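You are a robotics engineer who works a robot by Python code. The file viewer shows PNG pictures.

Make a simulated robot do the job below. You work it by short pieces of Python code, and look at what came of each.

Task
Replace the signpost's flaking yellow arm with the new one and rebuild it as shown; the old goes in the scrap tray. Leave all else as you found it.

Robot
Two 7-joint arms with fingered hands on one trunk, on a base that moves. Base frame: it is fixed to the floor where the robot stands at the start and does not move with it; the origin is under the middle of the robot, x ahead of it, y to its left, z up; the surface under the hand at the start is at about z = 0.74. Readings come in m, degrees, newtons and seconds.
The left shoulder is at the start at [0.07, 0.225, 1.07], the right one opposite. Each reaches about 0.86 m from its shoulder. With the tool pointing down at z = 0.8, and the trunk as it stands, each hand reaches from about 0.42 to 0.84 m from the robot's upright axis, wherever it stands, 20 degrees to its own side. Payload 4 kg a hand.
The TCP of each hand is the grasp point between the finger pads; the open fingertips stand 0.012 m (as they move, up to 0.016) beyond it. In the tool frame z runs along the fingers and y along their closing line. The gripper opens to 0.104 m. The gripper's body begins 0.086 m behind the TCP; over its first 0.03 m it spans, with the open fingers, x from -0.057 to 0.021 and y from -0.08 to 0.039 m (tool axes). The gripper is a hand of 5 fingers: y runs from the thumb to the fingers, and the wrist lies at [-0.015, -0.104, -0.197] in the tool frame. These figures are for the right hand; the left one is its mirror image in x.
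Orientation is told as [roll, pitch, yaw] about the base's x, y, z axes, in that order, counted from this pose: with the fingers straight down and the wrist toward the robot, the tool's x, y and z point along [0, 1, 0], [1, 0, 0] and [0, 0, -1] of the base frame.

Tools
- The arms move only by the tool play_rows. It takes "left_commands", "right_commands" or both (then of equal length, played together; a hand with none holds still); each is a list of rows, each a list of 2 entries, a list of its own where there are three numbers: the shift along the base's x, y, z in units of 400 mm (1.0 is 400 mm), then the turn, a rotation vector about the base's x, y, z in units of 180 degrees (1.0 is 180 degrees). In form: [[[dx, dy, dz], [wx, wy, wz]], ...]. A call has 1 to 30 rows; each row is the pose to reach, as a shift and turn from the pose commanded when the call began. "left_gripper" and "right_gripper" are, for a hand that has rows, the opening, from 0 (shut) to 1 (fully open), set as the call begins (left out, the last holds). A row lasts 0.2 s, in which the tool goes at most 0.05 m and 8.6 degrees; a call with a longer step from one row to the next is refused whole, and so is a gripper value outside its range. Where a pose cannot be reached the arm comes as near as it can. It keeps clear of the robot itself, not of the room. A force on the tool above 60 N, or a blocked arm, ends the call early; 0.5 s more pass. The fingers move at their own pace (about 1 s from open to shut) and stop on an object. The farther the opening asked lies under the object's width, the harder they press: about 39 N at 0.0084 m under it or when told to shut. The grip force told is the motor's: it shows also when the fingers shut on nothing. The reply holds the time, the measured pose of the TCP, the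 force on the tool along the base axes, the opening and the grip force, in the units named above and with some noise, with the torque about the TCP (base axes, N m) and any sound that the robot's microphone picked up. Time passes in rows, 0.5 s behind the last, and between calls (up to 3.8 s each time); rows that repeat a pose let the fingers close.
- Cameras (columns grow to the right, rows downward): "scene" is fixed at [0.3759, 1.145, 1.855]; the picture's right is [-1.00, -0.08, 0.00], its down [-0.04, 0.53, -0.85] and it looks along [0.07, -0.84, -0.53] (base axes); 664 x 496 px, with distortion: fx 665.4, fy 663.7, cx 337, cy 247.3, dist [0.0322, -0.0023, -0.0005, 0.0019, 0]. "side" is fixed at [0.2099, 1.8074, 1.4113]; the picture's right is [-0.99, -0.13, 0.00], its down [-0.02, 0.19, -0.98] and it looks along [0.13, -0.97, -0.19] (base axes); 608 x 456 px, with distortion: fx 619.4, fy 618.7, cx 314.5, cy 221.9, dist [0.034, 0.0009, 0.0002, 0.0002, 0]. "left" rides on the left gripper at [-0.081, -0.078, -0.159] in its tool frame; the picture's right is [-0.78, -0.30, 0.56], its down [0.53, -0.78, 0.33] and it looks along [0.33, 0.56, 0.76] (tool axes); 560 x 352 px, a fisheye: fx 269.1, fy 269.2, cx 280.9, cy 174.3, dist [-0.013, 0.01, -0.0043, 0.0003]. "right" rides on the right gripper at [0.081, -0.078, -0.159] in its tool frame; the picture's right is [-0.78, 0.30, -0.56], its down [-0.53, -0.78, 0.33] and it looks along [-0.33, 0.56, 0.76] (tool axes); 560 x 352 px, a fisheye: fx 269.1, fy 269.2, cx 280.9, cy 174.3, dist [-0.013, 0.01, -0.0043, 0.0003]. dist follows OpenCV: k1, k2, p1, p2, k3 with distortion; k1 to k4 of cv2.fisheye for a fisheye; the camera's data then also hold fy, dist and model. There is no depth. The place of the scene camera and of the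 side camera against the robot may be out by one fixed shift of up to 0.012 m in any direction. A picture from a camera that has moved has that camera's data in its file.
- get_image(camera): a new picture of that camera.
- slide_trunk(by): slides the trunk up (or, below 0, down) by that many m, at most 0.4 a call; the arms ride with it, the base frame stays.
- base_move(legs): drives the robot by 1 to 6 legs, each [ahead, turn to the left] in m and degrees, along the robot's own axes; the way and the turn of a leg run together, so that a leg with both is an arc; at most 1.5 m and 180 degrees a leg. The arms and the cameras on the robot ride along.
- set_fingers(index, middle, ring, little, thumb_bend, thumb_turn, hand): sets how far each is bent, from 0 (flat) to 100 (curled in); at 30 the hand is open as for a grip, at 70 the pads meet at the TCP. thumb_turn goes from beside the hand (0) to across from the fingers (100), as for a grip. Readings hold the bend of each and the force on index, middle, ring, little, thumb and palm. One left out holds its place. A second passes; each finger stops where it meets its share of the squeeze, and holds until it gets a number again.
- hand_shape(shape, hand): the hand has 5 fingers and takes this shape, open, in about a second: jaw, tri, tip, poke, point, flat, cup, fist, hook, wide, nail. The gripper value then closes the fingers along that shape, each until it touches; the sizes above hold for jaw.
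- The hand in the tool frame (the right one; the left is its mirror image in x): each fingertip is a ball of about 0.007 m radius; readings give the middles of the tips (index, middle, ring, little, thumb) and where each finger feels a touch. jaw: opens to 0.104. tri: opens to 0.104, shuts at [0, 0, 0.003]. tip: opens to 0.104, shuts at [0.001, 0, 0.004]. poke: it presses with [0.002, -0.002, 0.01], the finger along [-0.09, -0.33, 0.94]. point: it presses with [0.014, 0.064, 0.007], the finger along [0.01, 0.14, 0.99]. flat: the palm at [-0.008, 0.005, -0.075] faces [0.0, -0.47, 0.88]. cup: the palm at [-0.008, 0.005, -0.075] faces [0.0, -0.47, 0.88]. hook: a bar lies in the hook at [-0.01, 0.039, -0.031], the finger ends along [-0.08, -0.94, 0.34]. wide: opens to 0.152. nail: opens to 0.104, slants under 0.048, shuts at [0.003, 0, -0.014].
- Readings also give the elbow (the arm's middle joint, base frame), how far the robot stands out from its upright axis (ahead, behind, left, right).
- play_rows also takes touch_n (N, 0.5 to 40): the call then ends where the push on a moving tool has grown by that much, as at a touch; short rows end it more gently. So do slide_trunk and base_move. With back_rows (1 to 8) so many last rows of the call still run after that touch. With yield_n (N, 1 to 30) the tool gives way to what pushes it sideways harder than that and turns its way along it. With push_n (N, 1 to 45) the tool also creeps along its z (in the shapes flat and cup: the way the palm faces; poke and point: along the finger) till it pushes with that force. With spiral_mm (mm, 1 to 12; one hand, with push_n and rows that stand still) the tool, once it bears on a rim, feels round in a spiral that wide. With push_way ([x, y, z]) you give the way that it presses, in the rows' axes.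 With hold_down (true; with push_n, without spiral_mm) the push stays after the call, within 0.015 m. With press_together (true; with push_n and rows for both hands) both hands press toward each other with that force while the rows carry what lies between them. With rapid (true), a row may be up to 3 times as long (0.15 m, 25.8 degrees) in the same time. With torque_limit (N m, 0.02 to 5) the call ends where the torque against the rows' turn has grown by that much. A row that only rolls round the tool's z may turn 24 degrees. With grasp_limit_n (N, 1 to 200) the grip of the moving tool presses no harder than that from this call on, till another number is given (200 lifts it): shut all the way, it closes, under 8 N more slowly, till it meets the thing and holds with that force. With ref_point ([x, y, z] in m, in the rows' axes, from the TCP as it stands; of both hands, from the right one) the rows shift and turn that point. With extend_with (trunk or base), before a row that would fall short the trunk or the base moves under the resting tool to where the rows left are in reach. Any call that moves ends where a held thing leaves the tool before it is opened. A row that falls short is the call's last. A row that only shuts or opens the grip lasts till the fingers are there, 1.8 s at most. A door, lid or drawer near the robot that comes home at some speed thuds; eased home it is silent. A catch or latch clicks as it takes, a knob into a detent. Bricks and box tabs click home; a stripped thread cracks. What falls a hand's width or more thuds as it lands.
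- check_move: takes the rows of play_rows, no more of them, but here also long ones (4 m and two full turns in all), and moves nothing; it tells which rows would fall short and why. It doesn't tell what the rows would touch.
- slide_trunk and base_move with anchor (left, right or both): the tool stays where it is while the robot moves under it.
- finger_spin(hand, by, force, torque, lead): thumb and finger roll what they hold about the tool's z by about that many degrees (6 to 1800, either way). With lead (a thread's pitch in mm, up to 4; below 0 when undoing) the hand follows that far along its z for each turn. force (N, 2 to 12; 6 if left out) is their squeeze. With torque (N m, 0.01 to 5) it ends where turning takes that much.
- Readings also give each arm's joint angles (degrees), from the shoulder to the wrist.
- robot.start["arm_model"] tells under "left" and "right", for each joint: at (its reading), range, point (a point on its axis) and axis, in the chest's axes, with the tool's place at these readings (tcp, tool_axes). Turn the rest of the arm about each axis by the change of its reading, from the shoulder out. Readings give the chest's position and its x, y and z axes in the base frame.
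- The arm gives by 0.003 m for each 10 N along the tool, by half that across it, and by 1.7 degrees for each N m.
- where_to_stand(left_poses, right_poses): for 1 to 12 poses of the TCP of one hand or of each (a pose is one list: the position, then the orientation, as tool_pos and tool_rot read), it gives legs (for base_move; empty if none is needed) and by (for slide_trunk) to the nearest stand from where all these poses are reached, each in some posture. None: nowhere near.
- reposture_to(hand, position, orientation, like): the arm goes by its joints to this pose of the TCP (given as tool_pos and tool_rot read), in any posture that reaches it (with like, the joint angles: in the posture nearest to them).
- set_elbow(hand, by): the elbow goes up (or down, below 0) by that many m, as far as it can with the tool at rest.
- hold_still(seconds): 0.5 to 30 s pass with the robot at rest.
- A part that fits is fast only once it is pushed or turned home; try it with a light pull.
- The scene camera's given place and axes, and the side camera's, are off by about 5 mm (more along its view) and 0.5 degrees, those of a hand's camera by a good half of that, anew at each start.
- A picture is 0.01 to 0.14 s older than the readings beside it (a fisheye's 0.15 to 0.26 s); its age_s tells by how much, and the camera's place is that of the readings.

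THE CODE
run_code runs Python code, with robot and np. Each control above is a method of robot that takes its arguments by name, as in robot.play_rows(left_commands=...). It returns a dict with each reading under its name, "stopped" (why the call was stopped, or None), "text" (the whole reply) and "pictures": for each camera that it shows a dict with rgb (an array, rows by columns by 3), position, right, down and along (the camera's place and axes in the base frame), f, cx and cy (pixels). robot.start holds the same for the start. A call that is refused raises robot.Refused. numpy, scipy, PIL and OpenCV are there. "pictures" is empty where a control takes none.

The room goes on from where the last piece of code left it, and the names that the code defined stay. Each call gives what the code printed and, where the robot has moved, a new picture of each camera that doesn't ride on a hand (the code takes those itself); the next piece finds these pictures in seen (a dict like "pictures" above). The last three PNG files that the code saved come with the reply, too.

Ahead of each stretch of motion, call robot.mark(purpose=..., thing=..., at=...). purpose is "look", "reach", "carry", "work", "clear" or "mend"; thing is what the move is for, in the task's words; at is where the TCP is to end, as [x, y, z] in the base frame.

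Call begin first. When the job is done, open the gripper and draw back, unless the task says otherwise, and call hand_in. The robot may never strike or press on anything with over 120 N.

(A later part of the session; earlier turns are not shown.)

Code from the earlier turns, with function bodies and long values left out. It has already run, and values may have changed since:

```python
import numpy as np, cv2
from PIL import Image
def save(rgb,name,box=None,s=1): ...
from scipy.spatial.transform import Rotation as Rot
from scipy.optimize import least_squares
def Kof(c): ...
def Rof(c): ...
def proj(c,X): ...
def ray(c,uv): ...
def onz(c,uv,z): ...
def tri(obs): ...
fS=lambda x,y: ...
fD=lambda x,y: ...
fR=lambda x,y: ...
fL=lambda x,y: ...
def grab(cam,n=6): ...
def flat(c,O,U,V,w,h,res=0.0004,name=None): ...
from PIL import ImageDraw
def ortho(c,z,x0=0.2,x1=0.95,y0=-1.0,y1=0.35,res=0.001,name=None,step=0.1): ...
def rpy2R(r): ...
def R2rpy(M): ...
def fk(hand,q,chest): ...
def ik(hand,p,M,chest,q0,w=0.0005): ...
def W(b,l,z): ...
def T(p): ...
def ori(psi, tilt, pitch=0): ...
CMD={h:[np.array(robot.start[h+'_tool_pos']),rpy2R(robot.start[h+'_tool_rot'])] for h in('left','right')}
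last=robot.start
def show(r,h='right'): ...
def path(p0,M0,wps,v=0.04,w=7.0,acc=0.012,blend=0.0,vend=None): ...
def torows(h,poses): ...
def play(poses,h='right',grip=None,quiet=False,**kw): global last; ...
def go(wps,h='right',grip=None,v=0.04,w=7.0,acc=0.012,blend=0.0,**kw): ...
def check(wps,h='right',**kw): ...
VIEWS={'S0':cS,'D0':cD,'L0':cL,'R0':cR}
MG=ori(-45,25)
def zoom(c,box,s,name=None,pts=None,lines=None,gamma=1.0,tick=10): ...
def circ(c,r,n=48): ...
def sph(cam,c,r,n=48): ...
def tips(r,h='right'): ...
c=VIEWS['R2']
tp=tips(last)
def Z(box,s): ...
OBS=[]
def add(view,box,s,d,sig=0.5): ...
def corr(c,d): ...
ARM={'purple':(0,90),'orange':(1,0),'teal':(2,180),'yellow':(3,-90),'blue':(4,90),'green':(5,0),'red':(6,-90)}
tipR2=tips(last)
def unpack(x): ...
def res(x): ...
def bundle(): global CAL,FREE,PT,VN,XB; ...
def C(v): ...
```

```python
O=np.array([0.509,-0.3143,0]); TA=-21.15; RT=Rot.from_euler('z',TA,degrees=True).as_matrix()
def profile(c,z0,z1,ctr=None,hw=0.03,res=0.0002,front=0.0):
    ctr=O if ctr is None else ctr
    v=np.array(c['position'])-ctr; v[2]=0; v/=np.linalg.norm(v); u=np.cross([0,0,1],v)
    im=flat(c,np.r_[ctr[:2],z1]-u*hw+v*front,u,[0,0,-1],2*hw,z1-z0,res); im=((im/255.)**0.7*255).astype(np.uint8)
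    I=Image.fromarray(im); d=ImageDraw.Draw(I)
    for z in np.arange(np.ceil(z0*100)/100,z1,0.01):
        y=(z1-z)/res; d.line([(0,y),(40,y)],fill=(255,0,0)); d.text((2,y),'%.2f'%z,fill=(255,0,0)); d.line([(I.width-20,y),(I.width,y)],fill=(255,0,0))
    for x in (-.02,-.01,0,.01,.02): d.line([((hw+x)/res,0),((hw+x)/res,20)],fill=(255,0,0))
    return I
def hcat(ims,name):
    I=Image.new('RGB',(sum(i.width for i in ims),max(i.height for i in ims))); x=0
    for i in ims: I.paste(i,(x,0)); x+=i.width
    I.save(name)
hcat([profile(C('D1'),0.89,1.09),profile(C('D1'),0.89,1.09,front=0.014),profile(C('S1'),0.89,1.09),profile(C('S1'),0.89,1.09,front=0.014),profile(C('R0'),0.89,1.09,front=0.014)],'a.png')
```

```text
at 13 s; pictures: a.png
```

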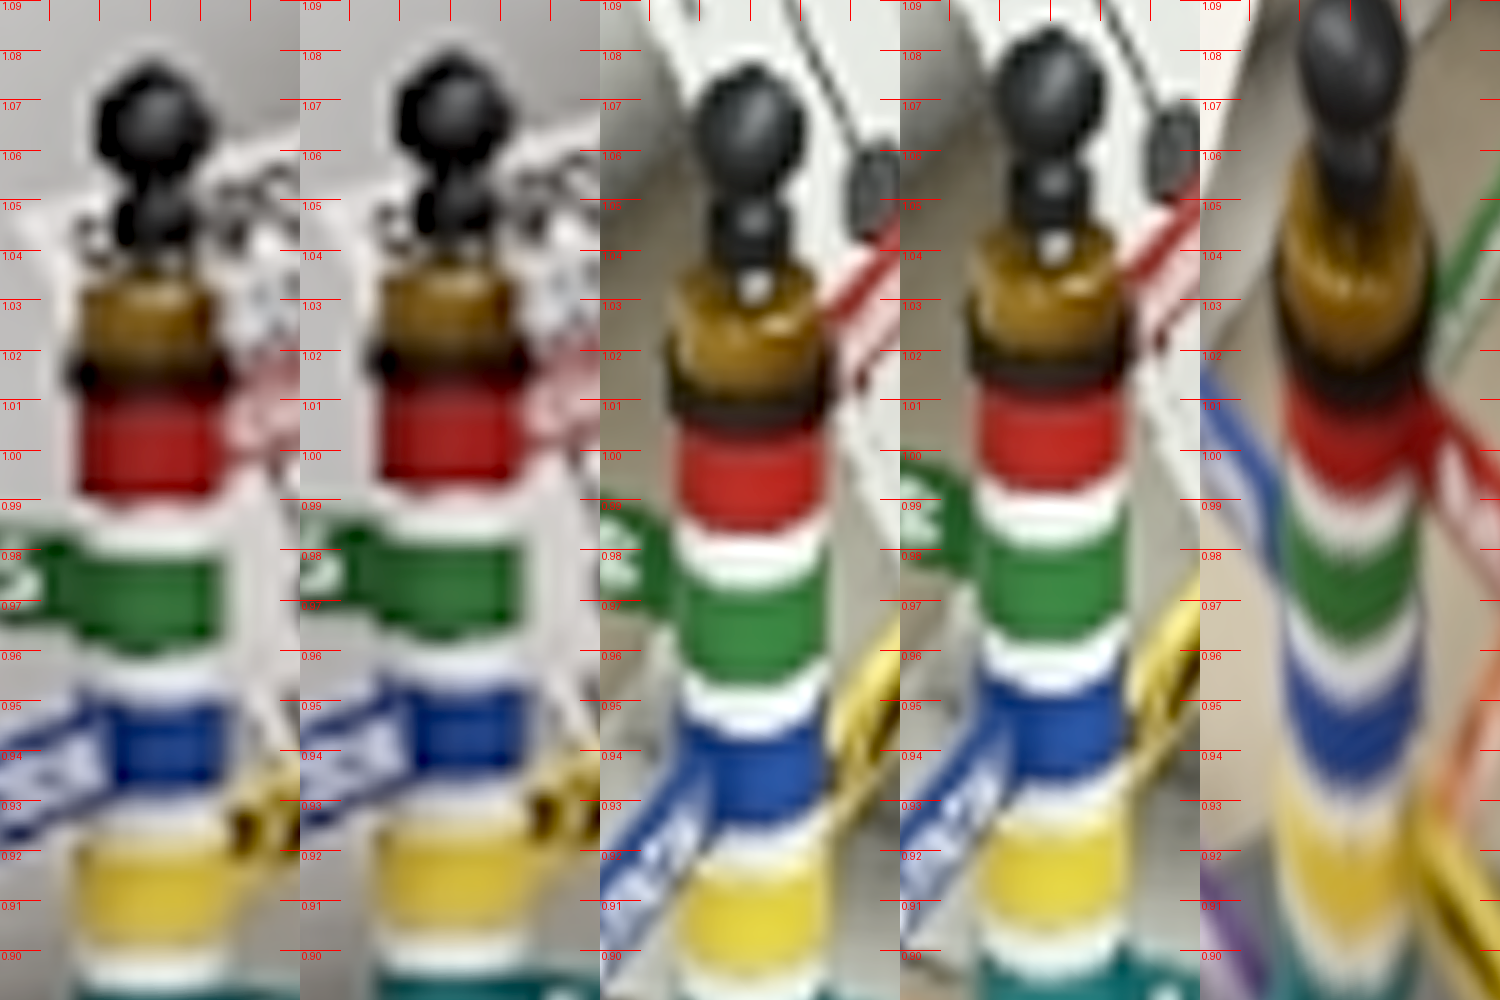

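```python
G=np.array([0,-0.0005,0.004])
def at(b,l,z,M): return (W(b,l,z)-M@G,M)
def gpos(r,h='right'):
    return T(np.array(r[h+'_tool_pos'])+rpy2R(r[h+'_tool_rot'])@G)
r=go([at(0,0,1.048,MG)],grip=0.4,v=0.02,acc=0.008)
VIEWS['R3']=grab('right',10); c=C('R3'); tp=tips(r); print(r['right_fingertips'],T(tp[[0,4]]))
zoom(c,(220,160,340,290),8,'a.png',lines=[sph(c,t,0.007) for t in tp[[0,4]]]+[sph(c,PT['ball'],0.011),circ(W(0,0,1.033),.014),circ(W(0,0,1.019),.0165)],gamma=0.7)
VIEWS['D3']=grab('side');VIEWS['S3']=grab('scene')
c=C('D3');a=zoom(c,(280,150,370,240),8,lines=[sph(c,t,0.007) for t in tp[[0,4]]],gamma=.7)
c=C('S3');b=zoom(c,(295,150,385,240),8,lines=[sph(c,t,0.007) for t in tp[[0,4]]],gamma=.7)
hcat([a,b],'b.png')
```

```text
t 14.6 stop None | T [ 0.0007 -0.0012  1.0519] rot [25.2, 0.0, -65.9] F [0.3, -0.5, 0.1] tq [-0.01, 0.0, 0.0] open 0.0402 grip 0.1 ff [0.0, 0.0, 0.1, 0.0, 0.0, 0.1] q [-39.3, 127.0, 30.5, 129.7, 57.6, -72.7, 151.3] elbow [-0.213 -0.263  1.368]
[[-0.0006, 0.0279, 0.0044], [-0.0094, -0.0044, -0.0472], [-0.0249, -0.007, -0.0544], [-0.0364, -0.0087, -0.0609], [-0.0001, -0.0295, 0.0034]] [[ 0.0214 -0.0199  1.0477]
 [-0.0193  0.0205  1.0488]]
at 15 s; pictures: scene, side, a.png, b.png
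```

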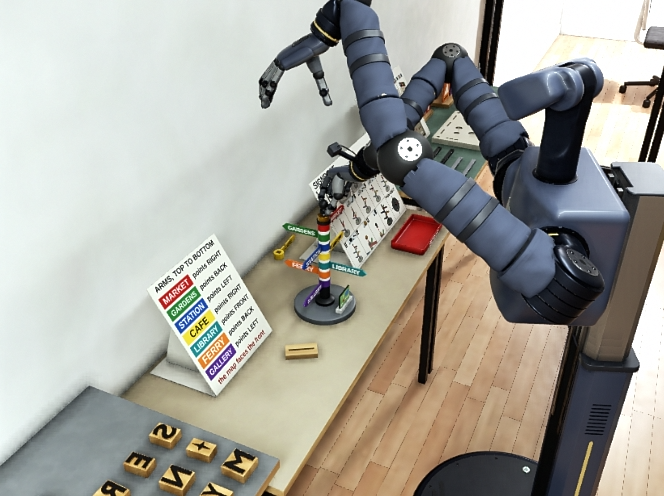

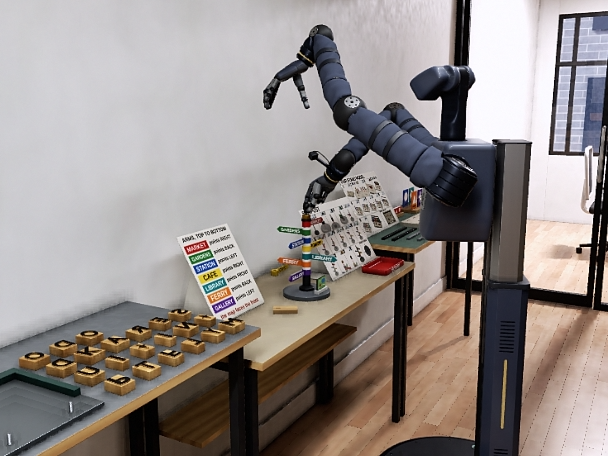

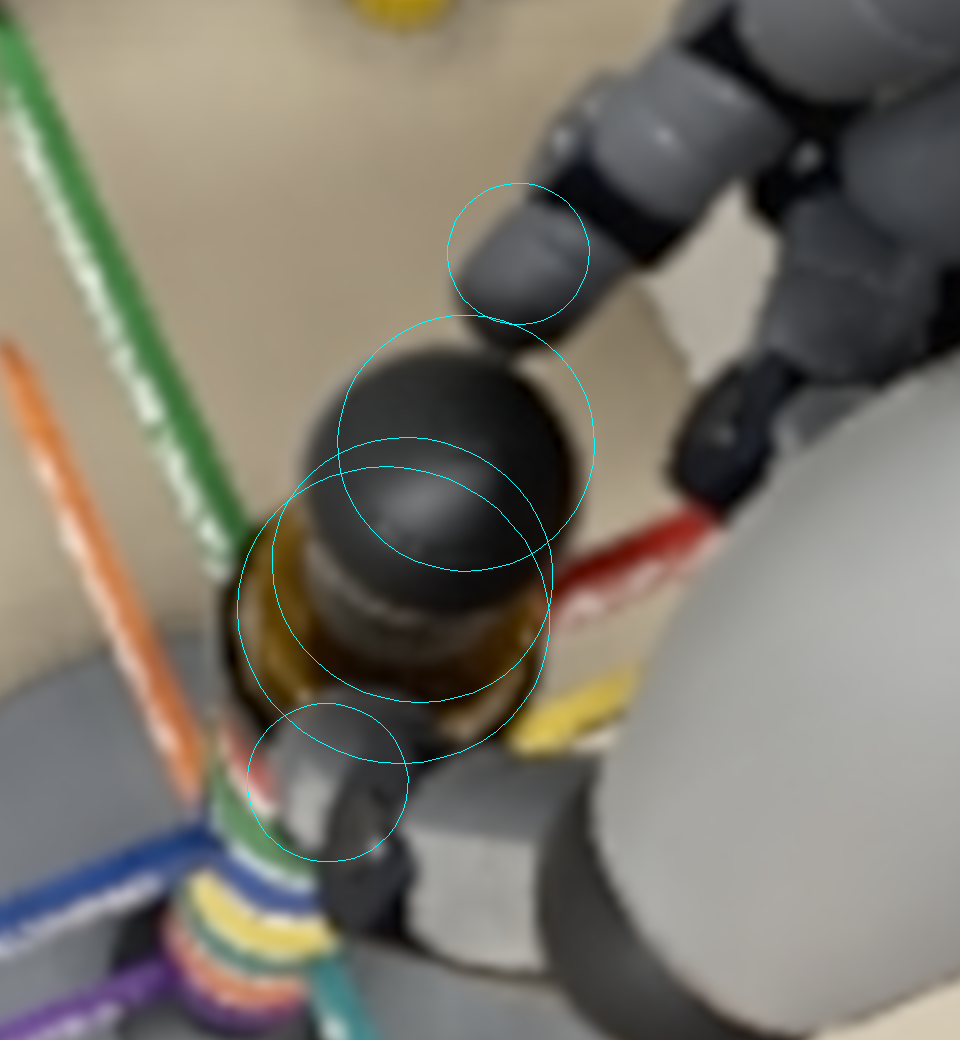

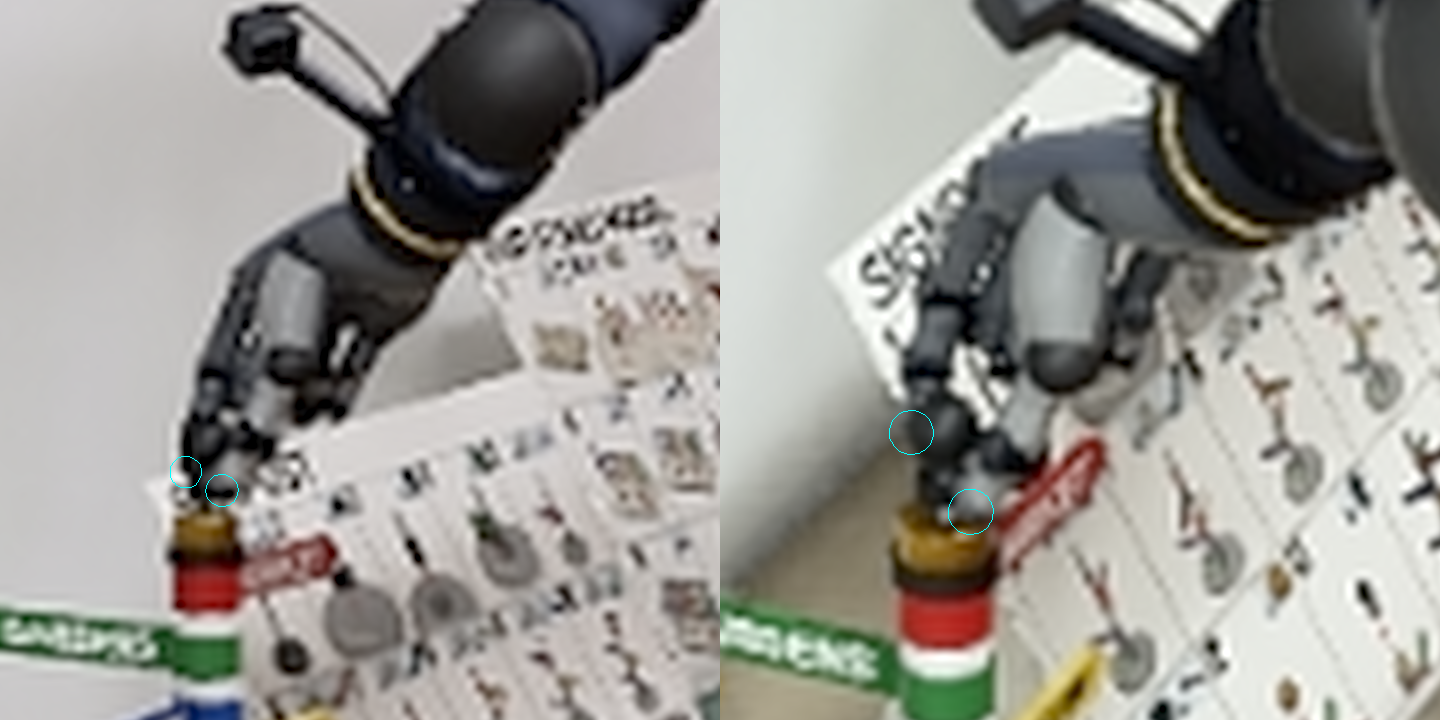

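```python
VIEWS['R3a']=VIEWS['R3']
cs=[robot.get_image(camera='right')['pictures']['right'] for i in range(6)]
for c in cs: print(c['position'],c['along'],c['age_s'])
VIEWS['R3']=grab('right',10); c=C('R3')
print(VIEWS['R3a']['position'],VIEWS['R3a']['age_s'],VIEWS['R3']['position'])
print(np.abs(VIEWS['R3']['rgb']-VIEWS['R3a']['rgb']).mean())
ln=[sph(c,t,0.007) for t in tp[[0,4]]]+[sph(c,PT['ball'],0.0118),circ(W(0,0,1.033),.014),circ(W(0,0,1.019),.0165)]
zoom(c,(220,160,340,290),8,'a.png',lines=ln,gamma=0.7)
zoom(c,(120,120,340,352),5,'b.png',pts=list(PT.values()),gamma=0.7);
```

```text
[ 0.4808 -0.2416  1.2299] [ 0.2468 -0.4975 -0.8316] 0.206
[ 0.4808 -0.2416  1.2299] [ 0.2468 -0.4975 -0.8316] 0.206
[ 0.4808 -0.2416  1.2299] [ 0.2468 -0.4975 -0.8316] 0.206
[ 0.4808 -0.2416  1.2299] [ 0.2468 -0.4975 -0.8316] 0.206
[ 0.4808 -0.2416  1.2299] [ 0.2468 -0.4975 -0.8316] 0.206
[ 0.4808 -0.2416  1.2299] [ 0.2468 -0.4975 -0.8316] 0.206
[ 0.4808 -0.2416  1.2299] 0.206 [ 0.4808 -0.2416  1.2299]
6.873194
at 15 s; pictures: a.png, b.png
```

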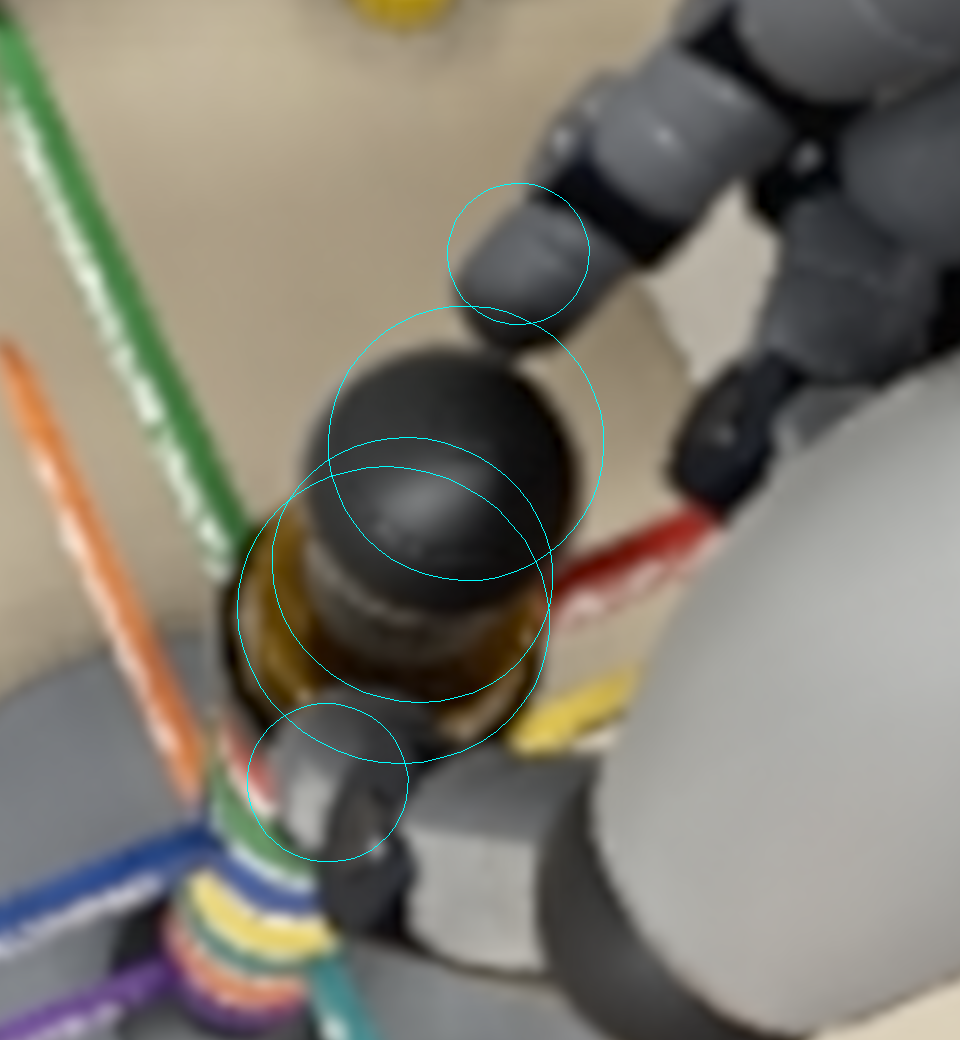

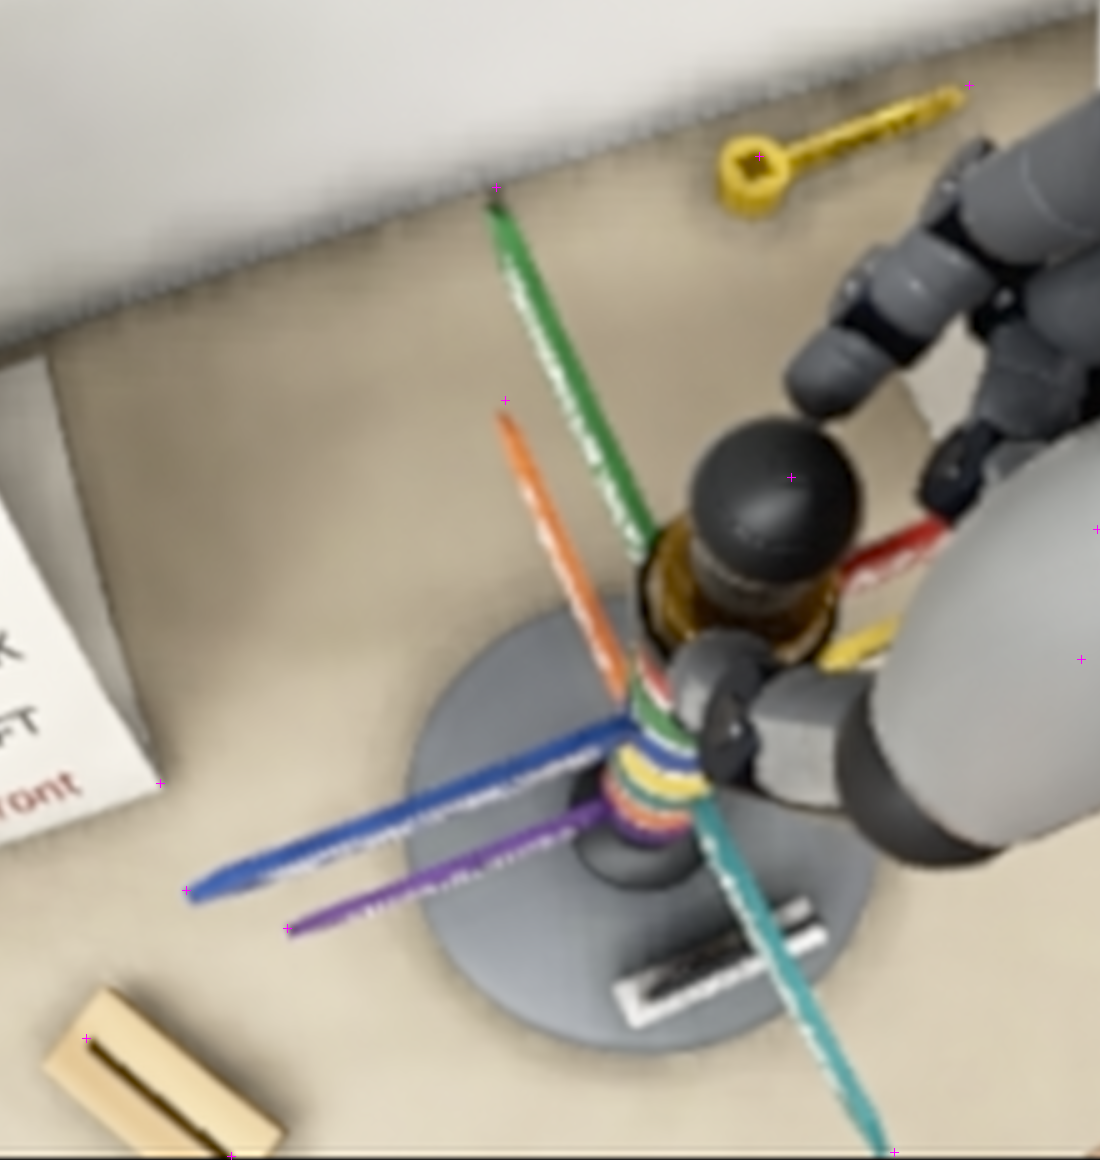

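```python
r=robot.hold_still(seconds=0.5); last=r; show(r); tp=tips(r); print(r['right_fingertips'])
VIEWS['R3']=grab('right',10); c=C('R3')
print(VIEWS['R3a']['position'],VIEWS['R3']['position'])
ln=[sph(c,t,0.007) for t in tp[[0,4]]]+[sph(c,PT['ball'],0.0118),circ(W(0,0,1.033),.014),circ(W(0,0,1.019),.0165)]
zoom(c,(220,160,340,290),8,'a.png',lines=ln,gamma=0.7)
zoom(c,(120,120,340,352),5,'b.png',pts=list(PT.values()),gamma=0.7);
```

```text
t 15.1 stop None | T [ 0.0004 -0.0012  1.0521] rot [25.1, 0.0, -65.9] F [-0.2, -0.3, 0.4] tq [-0.04, -0.02, -0.04] open 0.0406 grip 0.0 ff [0.1, 0.1, 0.1, 0.0, 0.1, 0.1] q [-39.2, 126.9, 30.5, 129.7, 57.7, -72.7, 151.2] elbow [-0.213 -0.263  1.368]
[[-0.0006, 0.0279, 0.0044], [-0.0094, -0.0044, -0.0472], [-0.0249, -0.007, -0.0544], [-0.0364, -0.0087, -0.0609], [-0.0001, -0.0295, 0.0034]]
[ 0.4808 -0.2416  1.2299] [ 0.4807 -0.2416  1.2301]
at 15 s; pictures: scene, side, a.png, b.png
```

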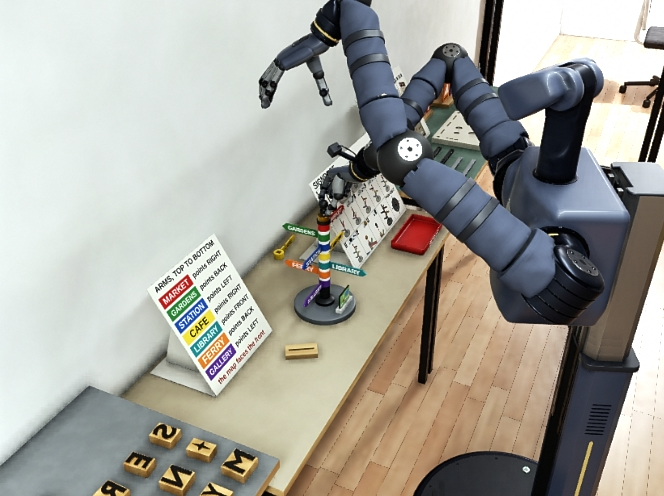

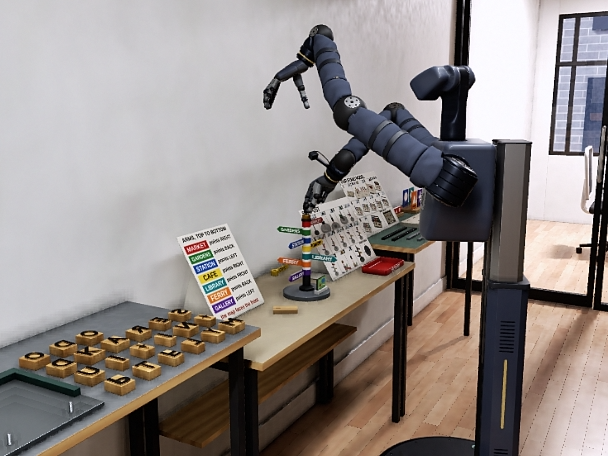

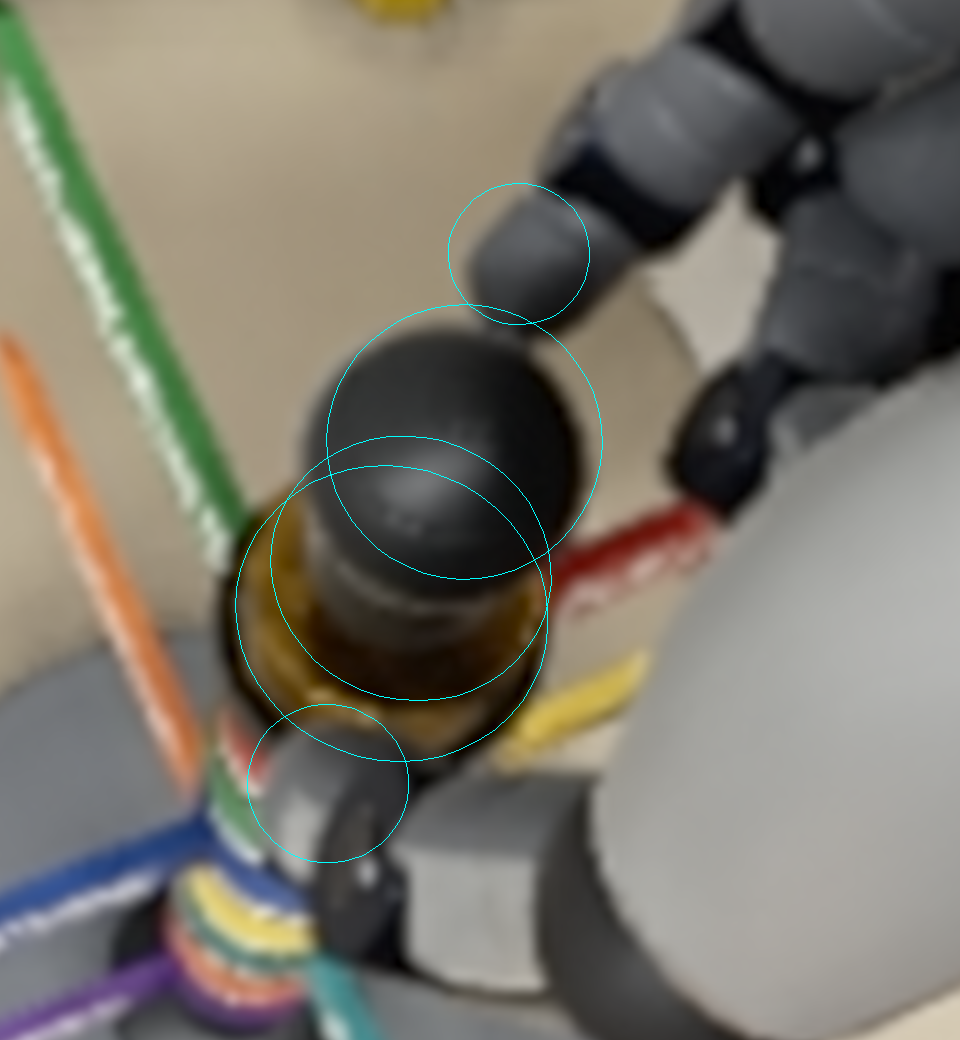

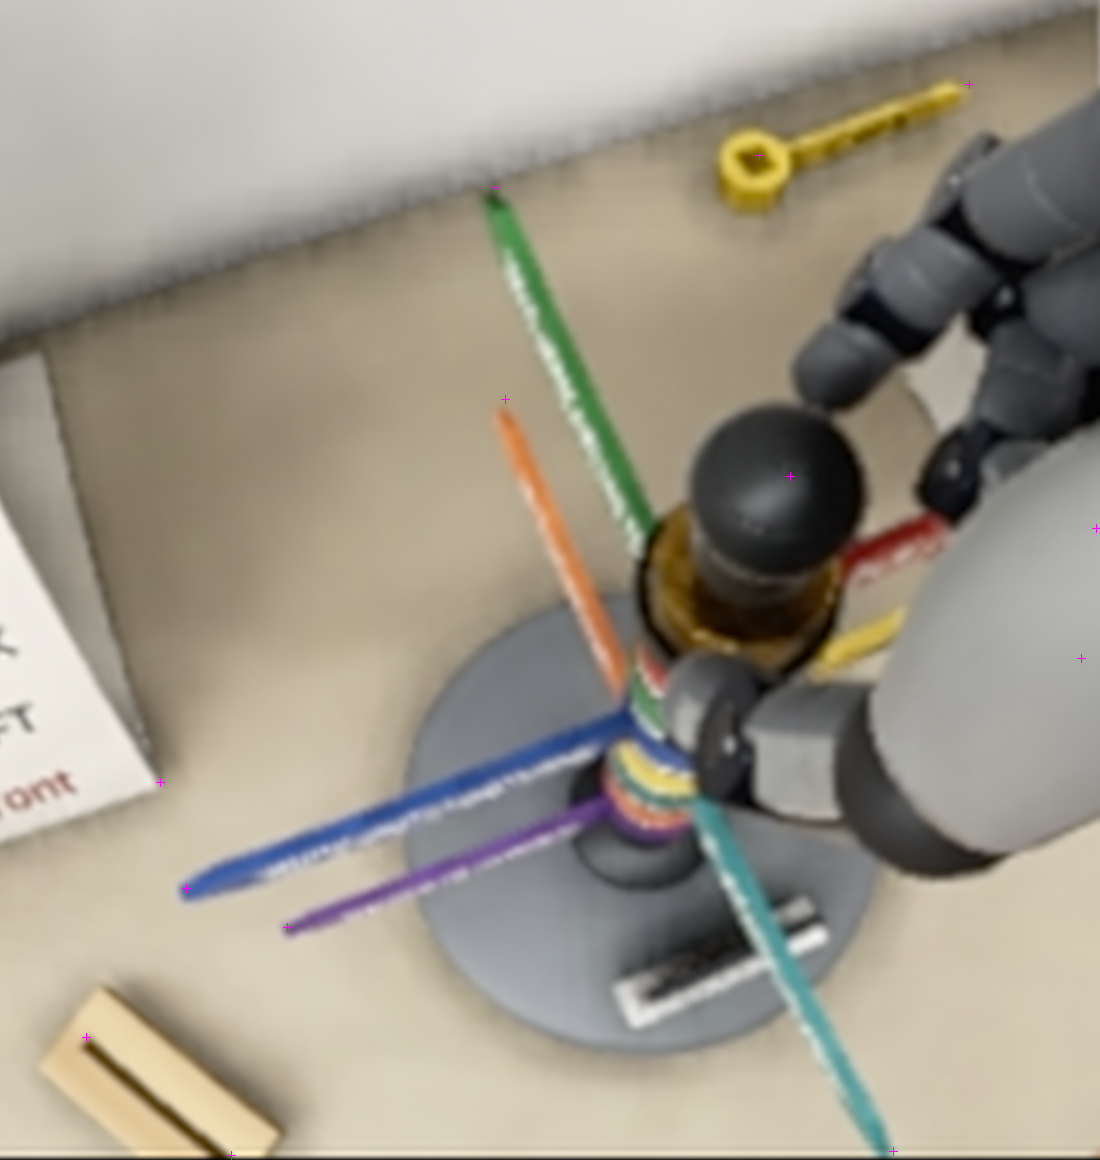

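```python
add('R3',(220,160),8,dict(ball=(445,462,.2)))
add('R3',(120,120),5,dict(green=(490,190),teal=(886,1159),blue=(180,894),orange=(501,405),purple=(283,932),nhub=(755,160),ntip=(967,88),cBR=(157,787),slot1=(86,1043)))
TIPOBS=[('R3',tp[0],Z((220,160),8)(530,270)),('R3',tp[4],Z((220,160),8)(335,785))]
LOOSE={'R2':8}
def res(x):
    cal,pt,vv=unpack(x); out=[]
    cs={v:corr(VIEWS[v],cal[v[0]]+vv.get(v,0)) for v in set(o[0] for o in OBS)}
    for v,k,uv,s in OBS: out+=list((proj(cs[v],pt[k])[0]-uv)/s)
    for v,p,uv in TIPOBS: out+=list((proj(corr(VIEWS[v],cal['R']),p)[0]-uv)/1.2)
    for k in 'RL': out+=list(cal[k][:3]/0.002)+list(cal[k][3:]/np.radians(.25))
    for k in 'SD': out+=list(cal[k][:3]/0.008)+list(cal[k][3:]/np.radians(.5))
    for n,v in vv.items(): f=LOOSE.get(n,1); out+=list(v[:3]/0.0005/f)+list(v[3:]/np.radians(.07)/f)
    out+=list(x[31:38]/0.5)
    return np.array(out)
bundle(); c=C('R3')
ln=[sph(c,t,0.007) for t in tp[[0,4]]]+[sph(c,PT['ball'],0.0118),circ(np.r_[PT['ball'][:2],PT['ball'][2]-0.0316],.014),circ(np.r_[PT['ball'][:2],PT['ball'][2]-.0456],.0165)]
zoom(c,(220,160,340,290),8,'a.png',lines=ln,gamma=0.7);
```

```text
rms 0.44412233027397674
R [ 0.2038 -1.7493 -2.7571] [ 0.2263  0.2063 -0.0123]
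L [0.7011 0.7248 3.8145] [-0.0898 -0.0951 -0.0941]
S [ 6.9113  3.0841 -3.5972] [ 0.005  -0.4631 -0.3603]
D [1.3498 1.1863 3.6656] [-0.1781 -0.0708 -0.1081]
[  0.5098  -0.3121 -21.139    0.8287   0.0284   0.1218   1.0644   0.2084
   0.0089  -0.0473  -0.0705   0.0801  -0.029   -0.1457] 
 [0.0008 0.0009 0.2465 0.0026 0.0002 0.0004 0.0021]
ball [ 0.5098 -0.3121  1.0644] [-0.0001  0.0024  1.0644]
purple [ 0.5533 -0.1983  0.8287] [-0.0005  0.1242  0.8287]
orange [ 0.6234 -0.356   0.8571] [0.1217 0.0024 0.8571]
teal [ 0.3962 -0.2681  0.8855] [-0.1219  0.0024  0.8855]
yellow [ 0.4657 -0.4256  0.914 ] [-0.0002 -0.1194  0.914 ]
blue [ 0.5535 -0.1984  0.9424] [-0.0003  0.1242  0.9424]
green [ 0.6234 -0.3561  0.9708] [0.1217 0.0023 0.9708]
red [ 0.4656 -0.4256  0.9993] [-0.0004 -0.1194  0.9993]
cBR [ 0.6372 -0.1892  0.7492] [0.0744 0.163  0.7492]
cTR [ 0.7793 -0.2435  1.005 ] [0.2265 0.1635 1.005 ]
nhub [ 0.671  -0.5431  0.766 ] [ 0.2337 -0.1549  0.766 ]
ntip [ 0.6383 -0.6625  0.753 ] [ 0.2462 -0.2781  0.753 ]
shBL [ 0.4292 -0.4725  0.7489] [-0.0174 -0.1764  0.7489]
shTL [ 0.5716 -0.5281  1.0085] [ 0.1356 -0.1768  1.0085]
slot1 [ 0.5825 -0.1071  0.7588] [-0.0062  0.2198  0.7588]
slot2 [ 0.5202 -0.1191  0.76  ] [-0.06    0.1861  0.76  ]
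at 15 s; pictures: a.png
```

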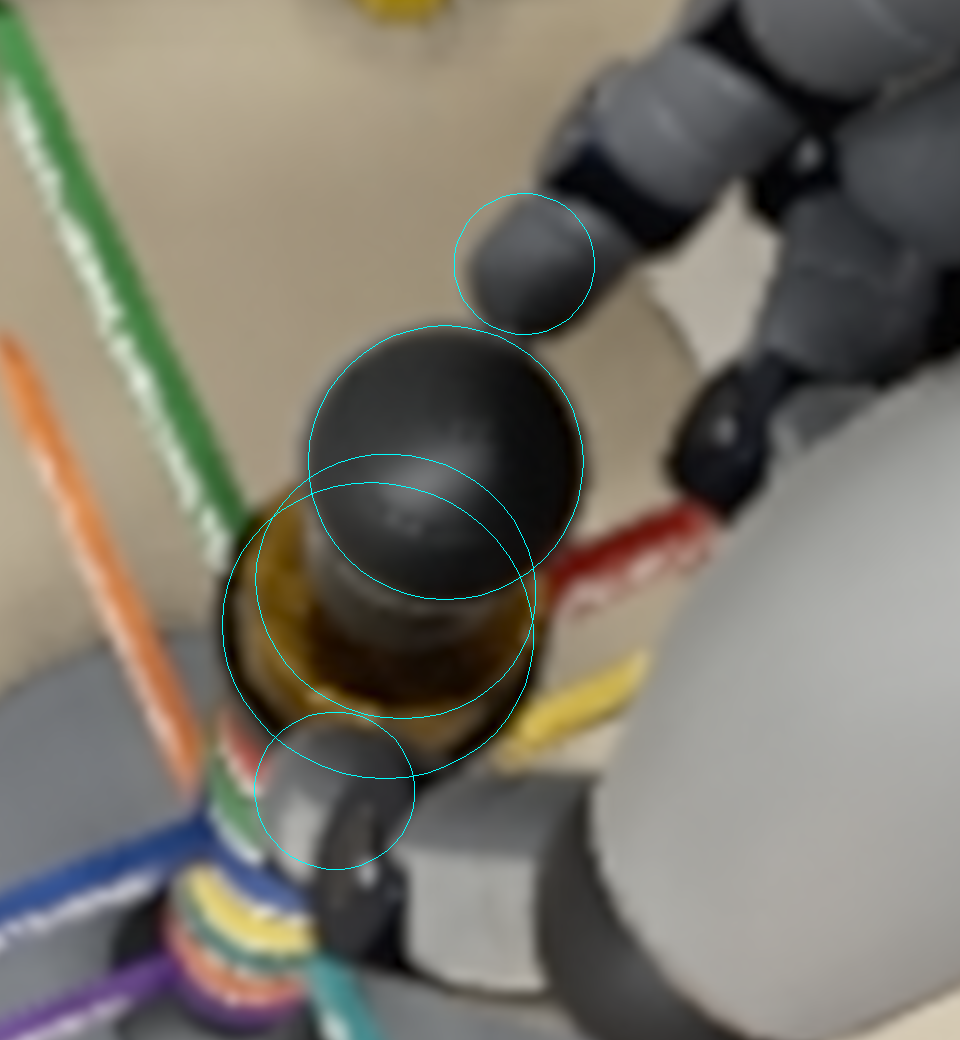

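```python
O=np.array([PT['ball'][0],PT['ball'][1],0])
def sync(r=None,h='right'):
    r=r or last; CMD[h]=[np.array(r[h+'_tool_pos']),rpy2R(r[h+'_tool_rot'])]
def hold(n,h='right'): return [tuple(CMD[h])]*n
def touches(r):
    for k in r:
        if 'touch' in k and k.startswith('right'): print(k,r[k])
sync()
p=at(0,0,1.048,MG)
r=play([p]*5,grip=0.0,grasp_limit_n=12); print(r['text'])
VIEWS['R4']=grab('right',6); c=C('R4'); tp=tips(r); print(gpos(r),T(tp[[0,4]]))
zoom(c,(220,160,340,290),8,'a.png',lines=[sph(c,t,0.007) for t in tp[[0,4]]]+[sph(c,PT['ball'],0.0118)],gamma=0.7);
```

```text
t 16.6 stop None | T [-0.0002 -0.0018  1.0513] rot [25.1, 0.0, -65.9] F [-0.3, -0.2, 0.0] tq [-0.03, 0.0, 0.04] open 0.0163 grip 4.3 ff [0.9, 0.0, 0.0, 0.0, 0.9, 0.0] q [-39.6, 127.3, 30.7, 129.8, 57.7, -72.8, 151.7] elbow [-0.211 -0.263  1.365]
t: 16.6
left_tool_pos: [0.5385, -0.1036, 1.4038]
left_tool_rot: [0.0, -0.1, 0.0]
left_force: [0.8, 0.1, 0.2]
left_mean force: [0.18, 0.0, -0.06]
left_wrist_torque: [0.0, -0.03, -0.01]
left_opening: 0.1035
left_finger_force: 0.1
left_shape: jaw
left_bend: [30.0, 30.0, 30.0, 30.0, 30.0, 97.0]
left_finger forces: [0.0, 0.0, 0.0, 0.1, 0.1, 0.0]
left_fingertips: [[-0.0045, 0.0579, 0.0032], [0.011, 0.0595, 0.0042], [0.0285, 0.0604, -0.0008], [0.0424, 0.0568, -0.0195], [0.0011, -0.0591, 0.0013]]
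left_joint angles: [119.7, -18.4, -42.1, 40.3, 43.9, -113.7, 45.4]
left_elbow: [0.3289, 0.1069, 1.3875]
right_tool_pos: [0.5089, -0.3137, 1.0513]
right_tool_rot: [25.1, 0.0, -65.9]
right_force: [-0.3, -0.2, 0.0]
right_mean force: [0.41, -0.26, -0.02]
right_wrist_torque: [-0.03, 0.0, 0.04]
right_opening: 0.0163
right_finger_force: 4.3
right_shape: tip
right_bend: [61.0, 93.0, 95.0, 96.0, 65.0, 100.0]
right_finger forces: [0.9, 0.0, 0.0, 0.0, 0.9, 0.0]
right_fingertips: [[0.0004, 0.0169, 0.0035], [-0.0094, -0.0044, -0.0472], [-0.0249, -0.007, -0.0544], [-0.0364, -0.0087, -0.0609], [-0.0004, -0.0142, 0.003]]
right_touch: [[0.0005, 0.0116, 0.0044], -, -, -, [0.002, -0.0084, -0.0016]]
right_joint angles: [-39.6, 127.3, 30.7, 129.8, 57.7, -72.8, 151.7]
right_elbow: [0.218, -0.4809, 1.3654]
right joints allow a turn about the tool's z of: [40.0, -360.0]
trunk travel left (down, up): [-0.715, 0.225]
robot x, y, heading: [0.0044, -0.0006, -0.1]
stands out: [0.615, 0.27, 0.308, 0.56]
chest position: [0.0007, 0.0003, 1.2197]
chest axes: [[1.0, -0.0001, -0.0002], [0.0001, 1.0, 0.0001], [0.0002, -0.0001, 1.0]]
[ 0.0006 -0.0003  1.0477] [[ 0.0131 -0.0124  1.0483]
 [-0.0097  0.0088  1.0484]]
at 17 s; pictures: scene, side, a.png
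```

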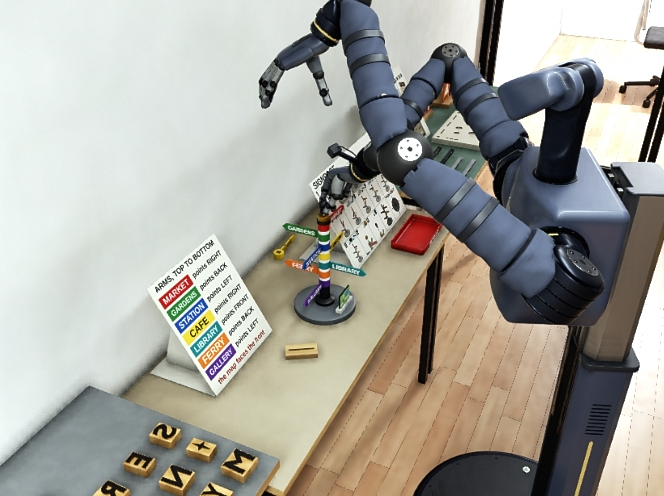

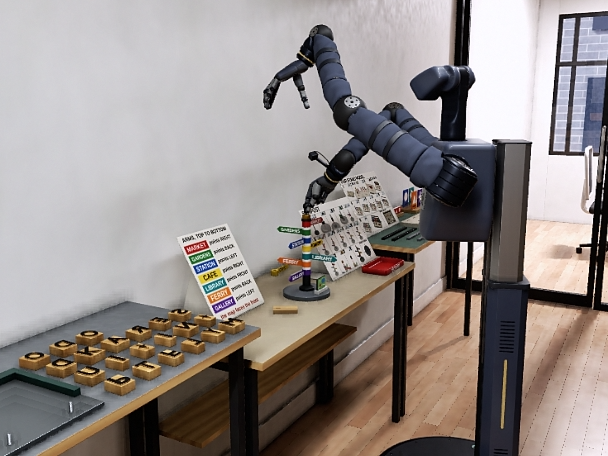

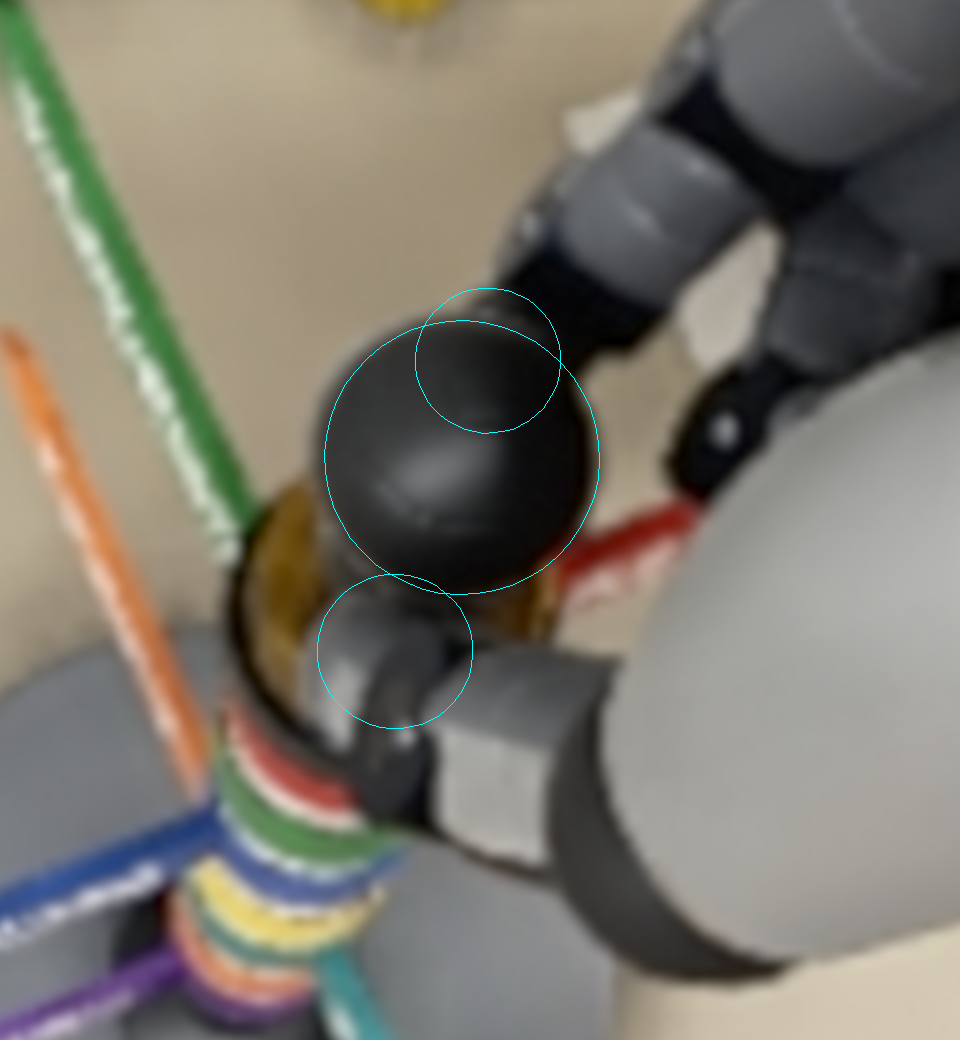

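```python
robot.mark(purpose='work',thing='finial: pull it off the post',at=at(0,0,1.078,MG)[0].tolist())
ps=hold(4)+path(*CMD['right'],[at(0,0,1.056,MG)],v=0.002,acc=0.002)
r=play(ps,touch_n=5); touches(r); print(r['right_fingertips'],gpos(r))
VIEWS['R5']=grab('right',6); c=C('R5'); tp=tips(r)
zoom(c,(220,160,340,290),8,'a.png',lines=[sph(c,t,0.007) for t in tp[[0,4]]]+[sph(c,PT['ball'],0.0118)],gamma=0.7);
def fixedviews(box_d=(280,170,340,260),box_s=(295,165,355,255),s=10,name='b.png',n=6):
    VIEWS['Dn']=grab('side',n);VIEWS['Sn']=grab('scene',n)
    hcat([zoom(C('Dn'),box_d,s,gamma=.7),zoom(C('Sn'),box_s,s,gamma=.7)],name)
fixedviews()
```

```text
t 18.5 stop stopped in row 7 (right hand): the force on the tool changed by as much as was asked; the commanded pose now lies on the row's line, as far along as the tool got | T [-0.0002 -0.002   1.0515] rot [25.2, 0.0, -65.9] F [0.0, -0.8, 0.0] tq [-0.02, 0.03, -0.03] open 0.0164 grip 12.1 ff [12.2, 0.0, 0.0, 0.1, 10.6, 0.1] q [-39.4, 127.3, 30.7, 129.9, 57.7, -72.9, 151.6] elbow [-0.214 -0.264  1.369]
heard pop
right_touch [[0.0009, 0.012, 0.0027], None, None, None, [0.0017, -0.0089, 0.0]]
[[-0.0004, 0.0137, 0.0036], [-0.0081, -0.0013, -0.0593], [-0.0251, -0.0039, -0.0643], [-0.0366, -0.0061, -0.0705], [0.0002, -0.0113, 0.0016]] [ 0.0007 -0.0005  1.0479]
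at 19 s; pictures: scene, side, a.png, b.png
```

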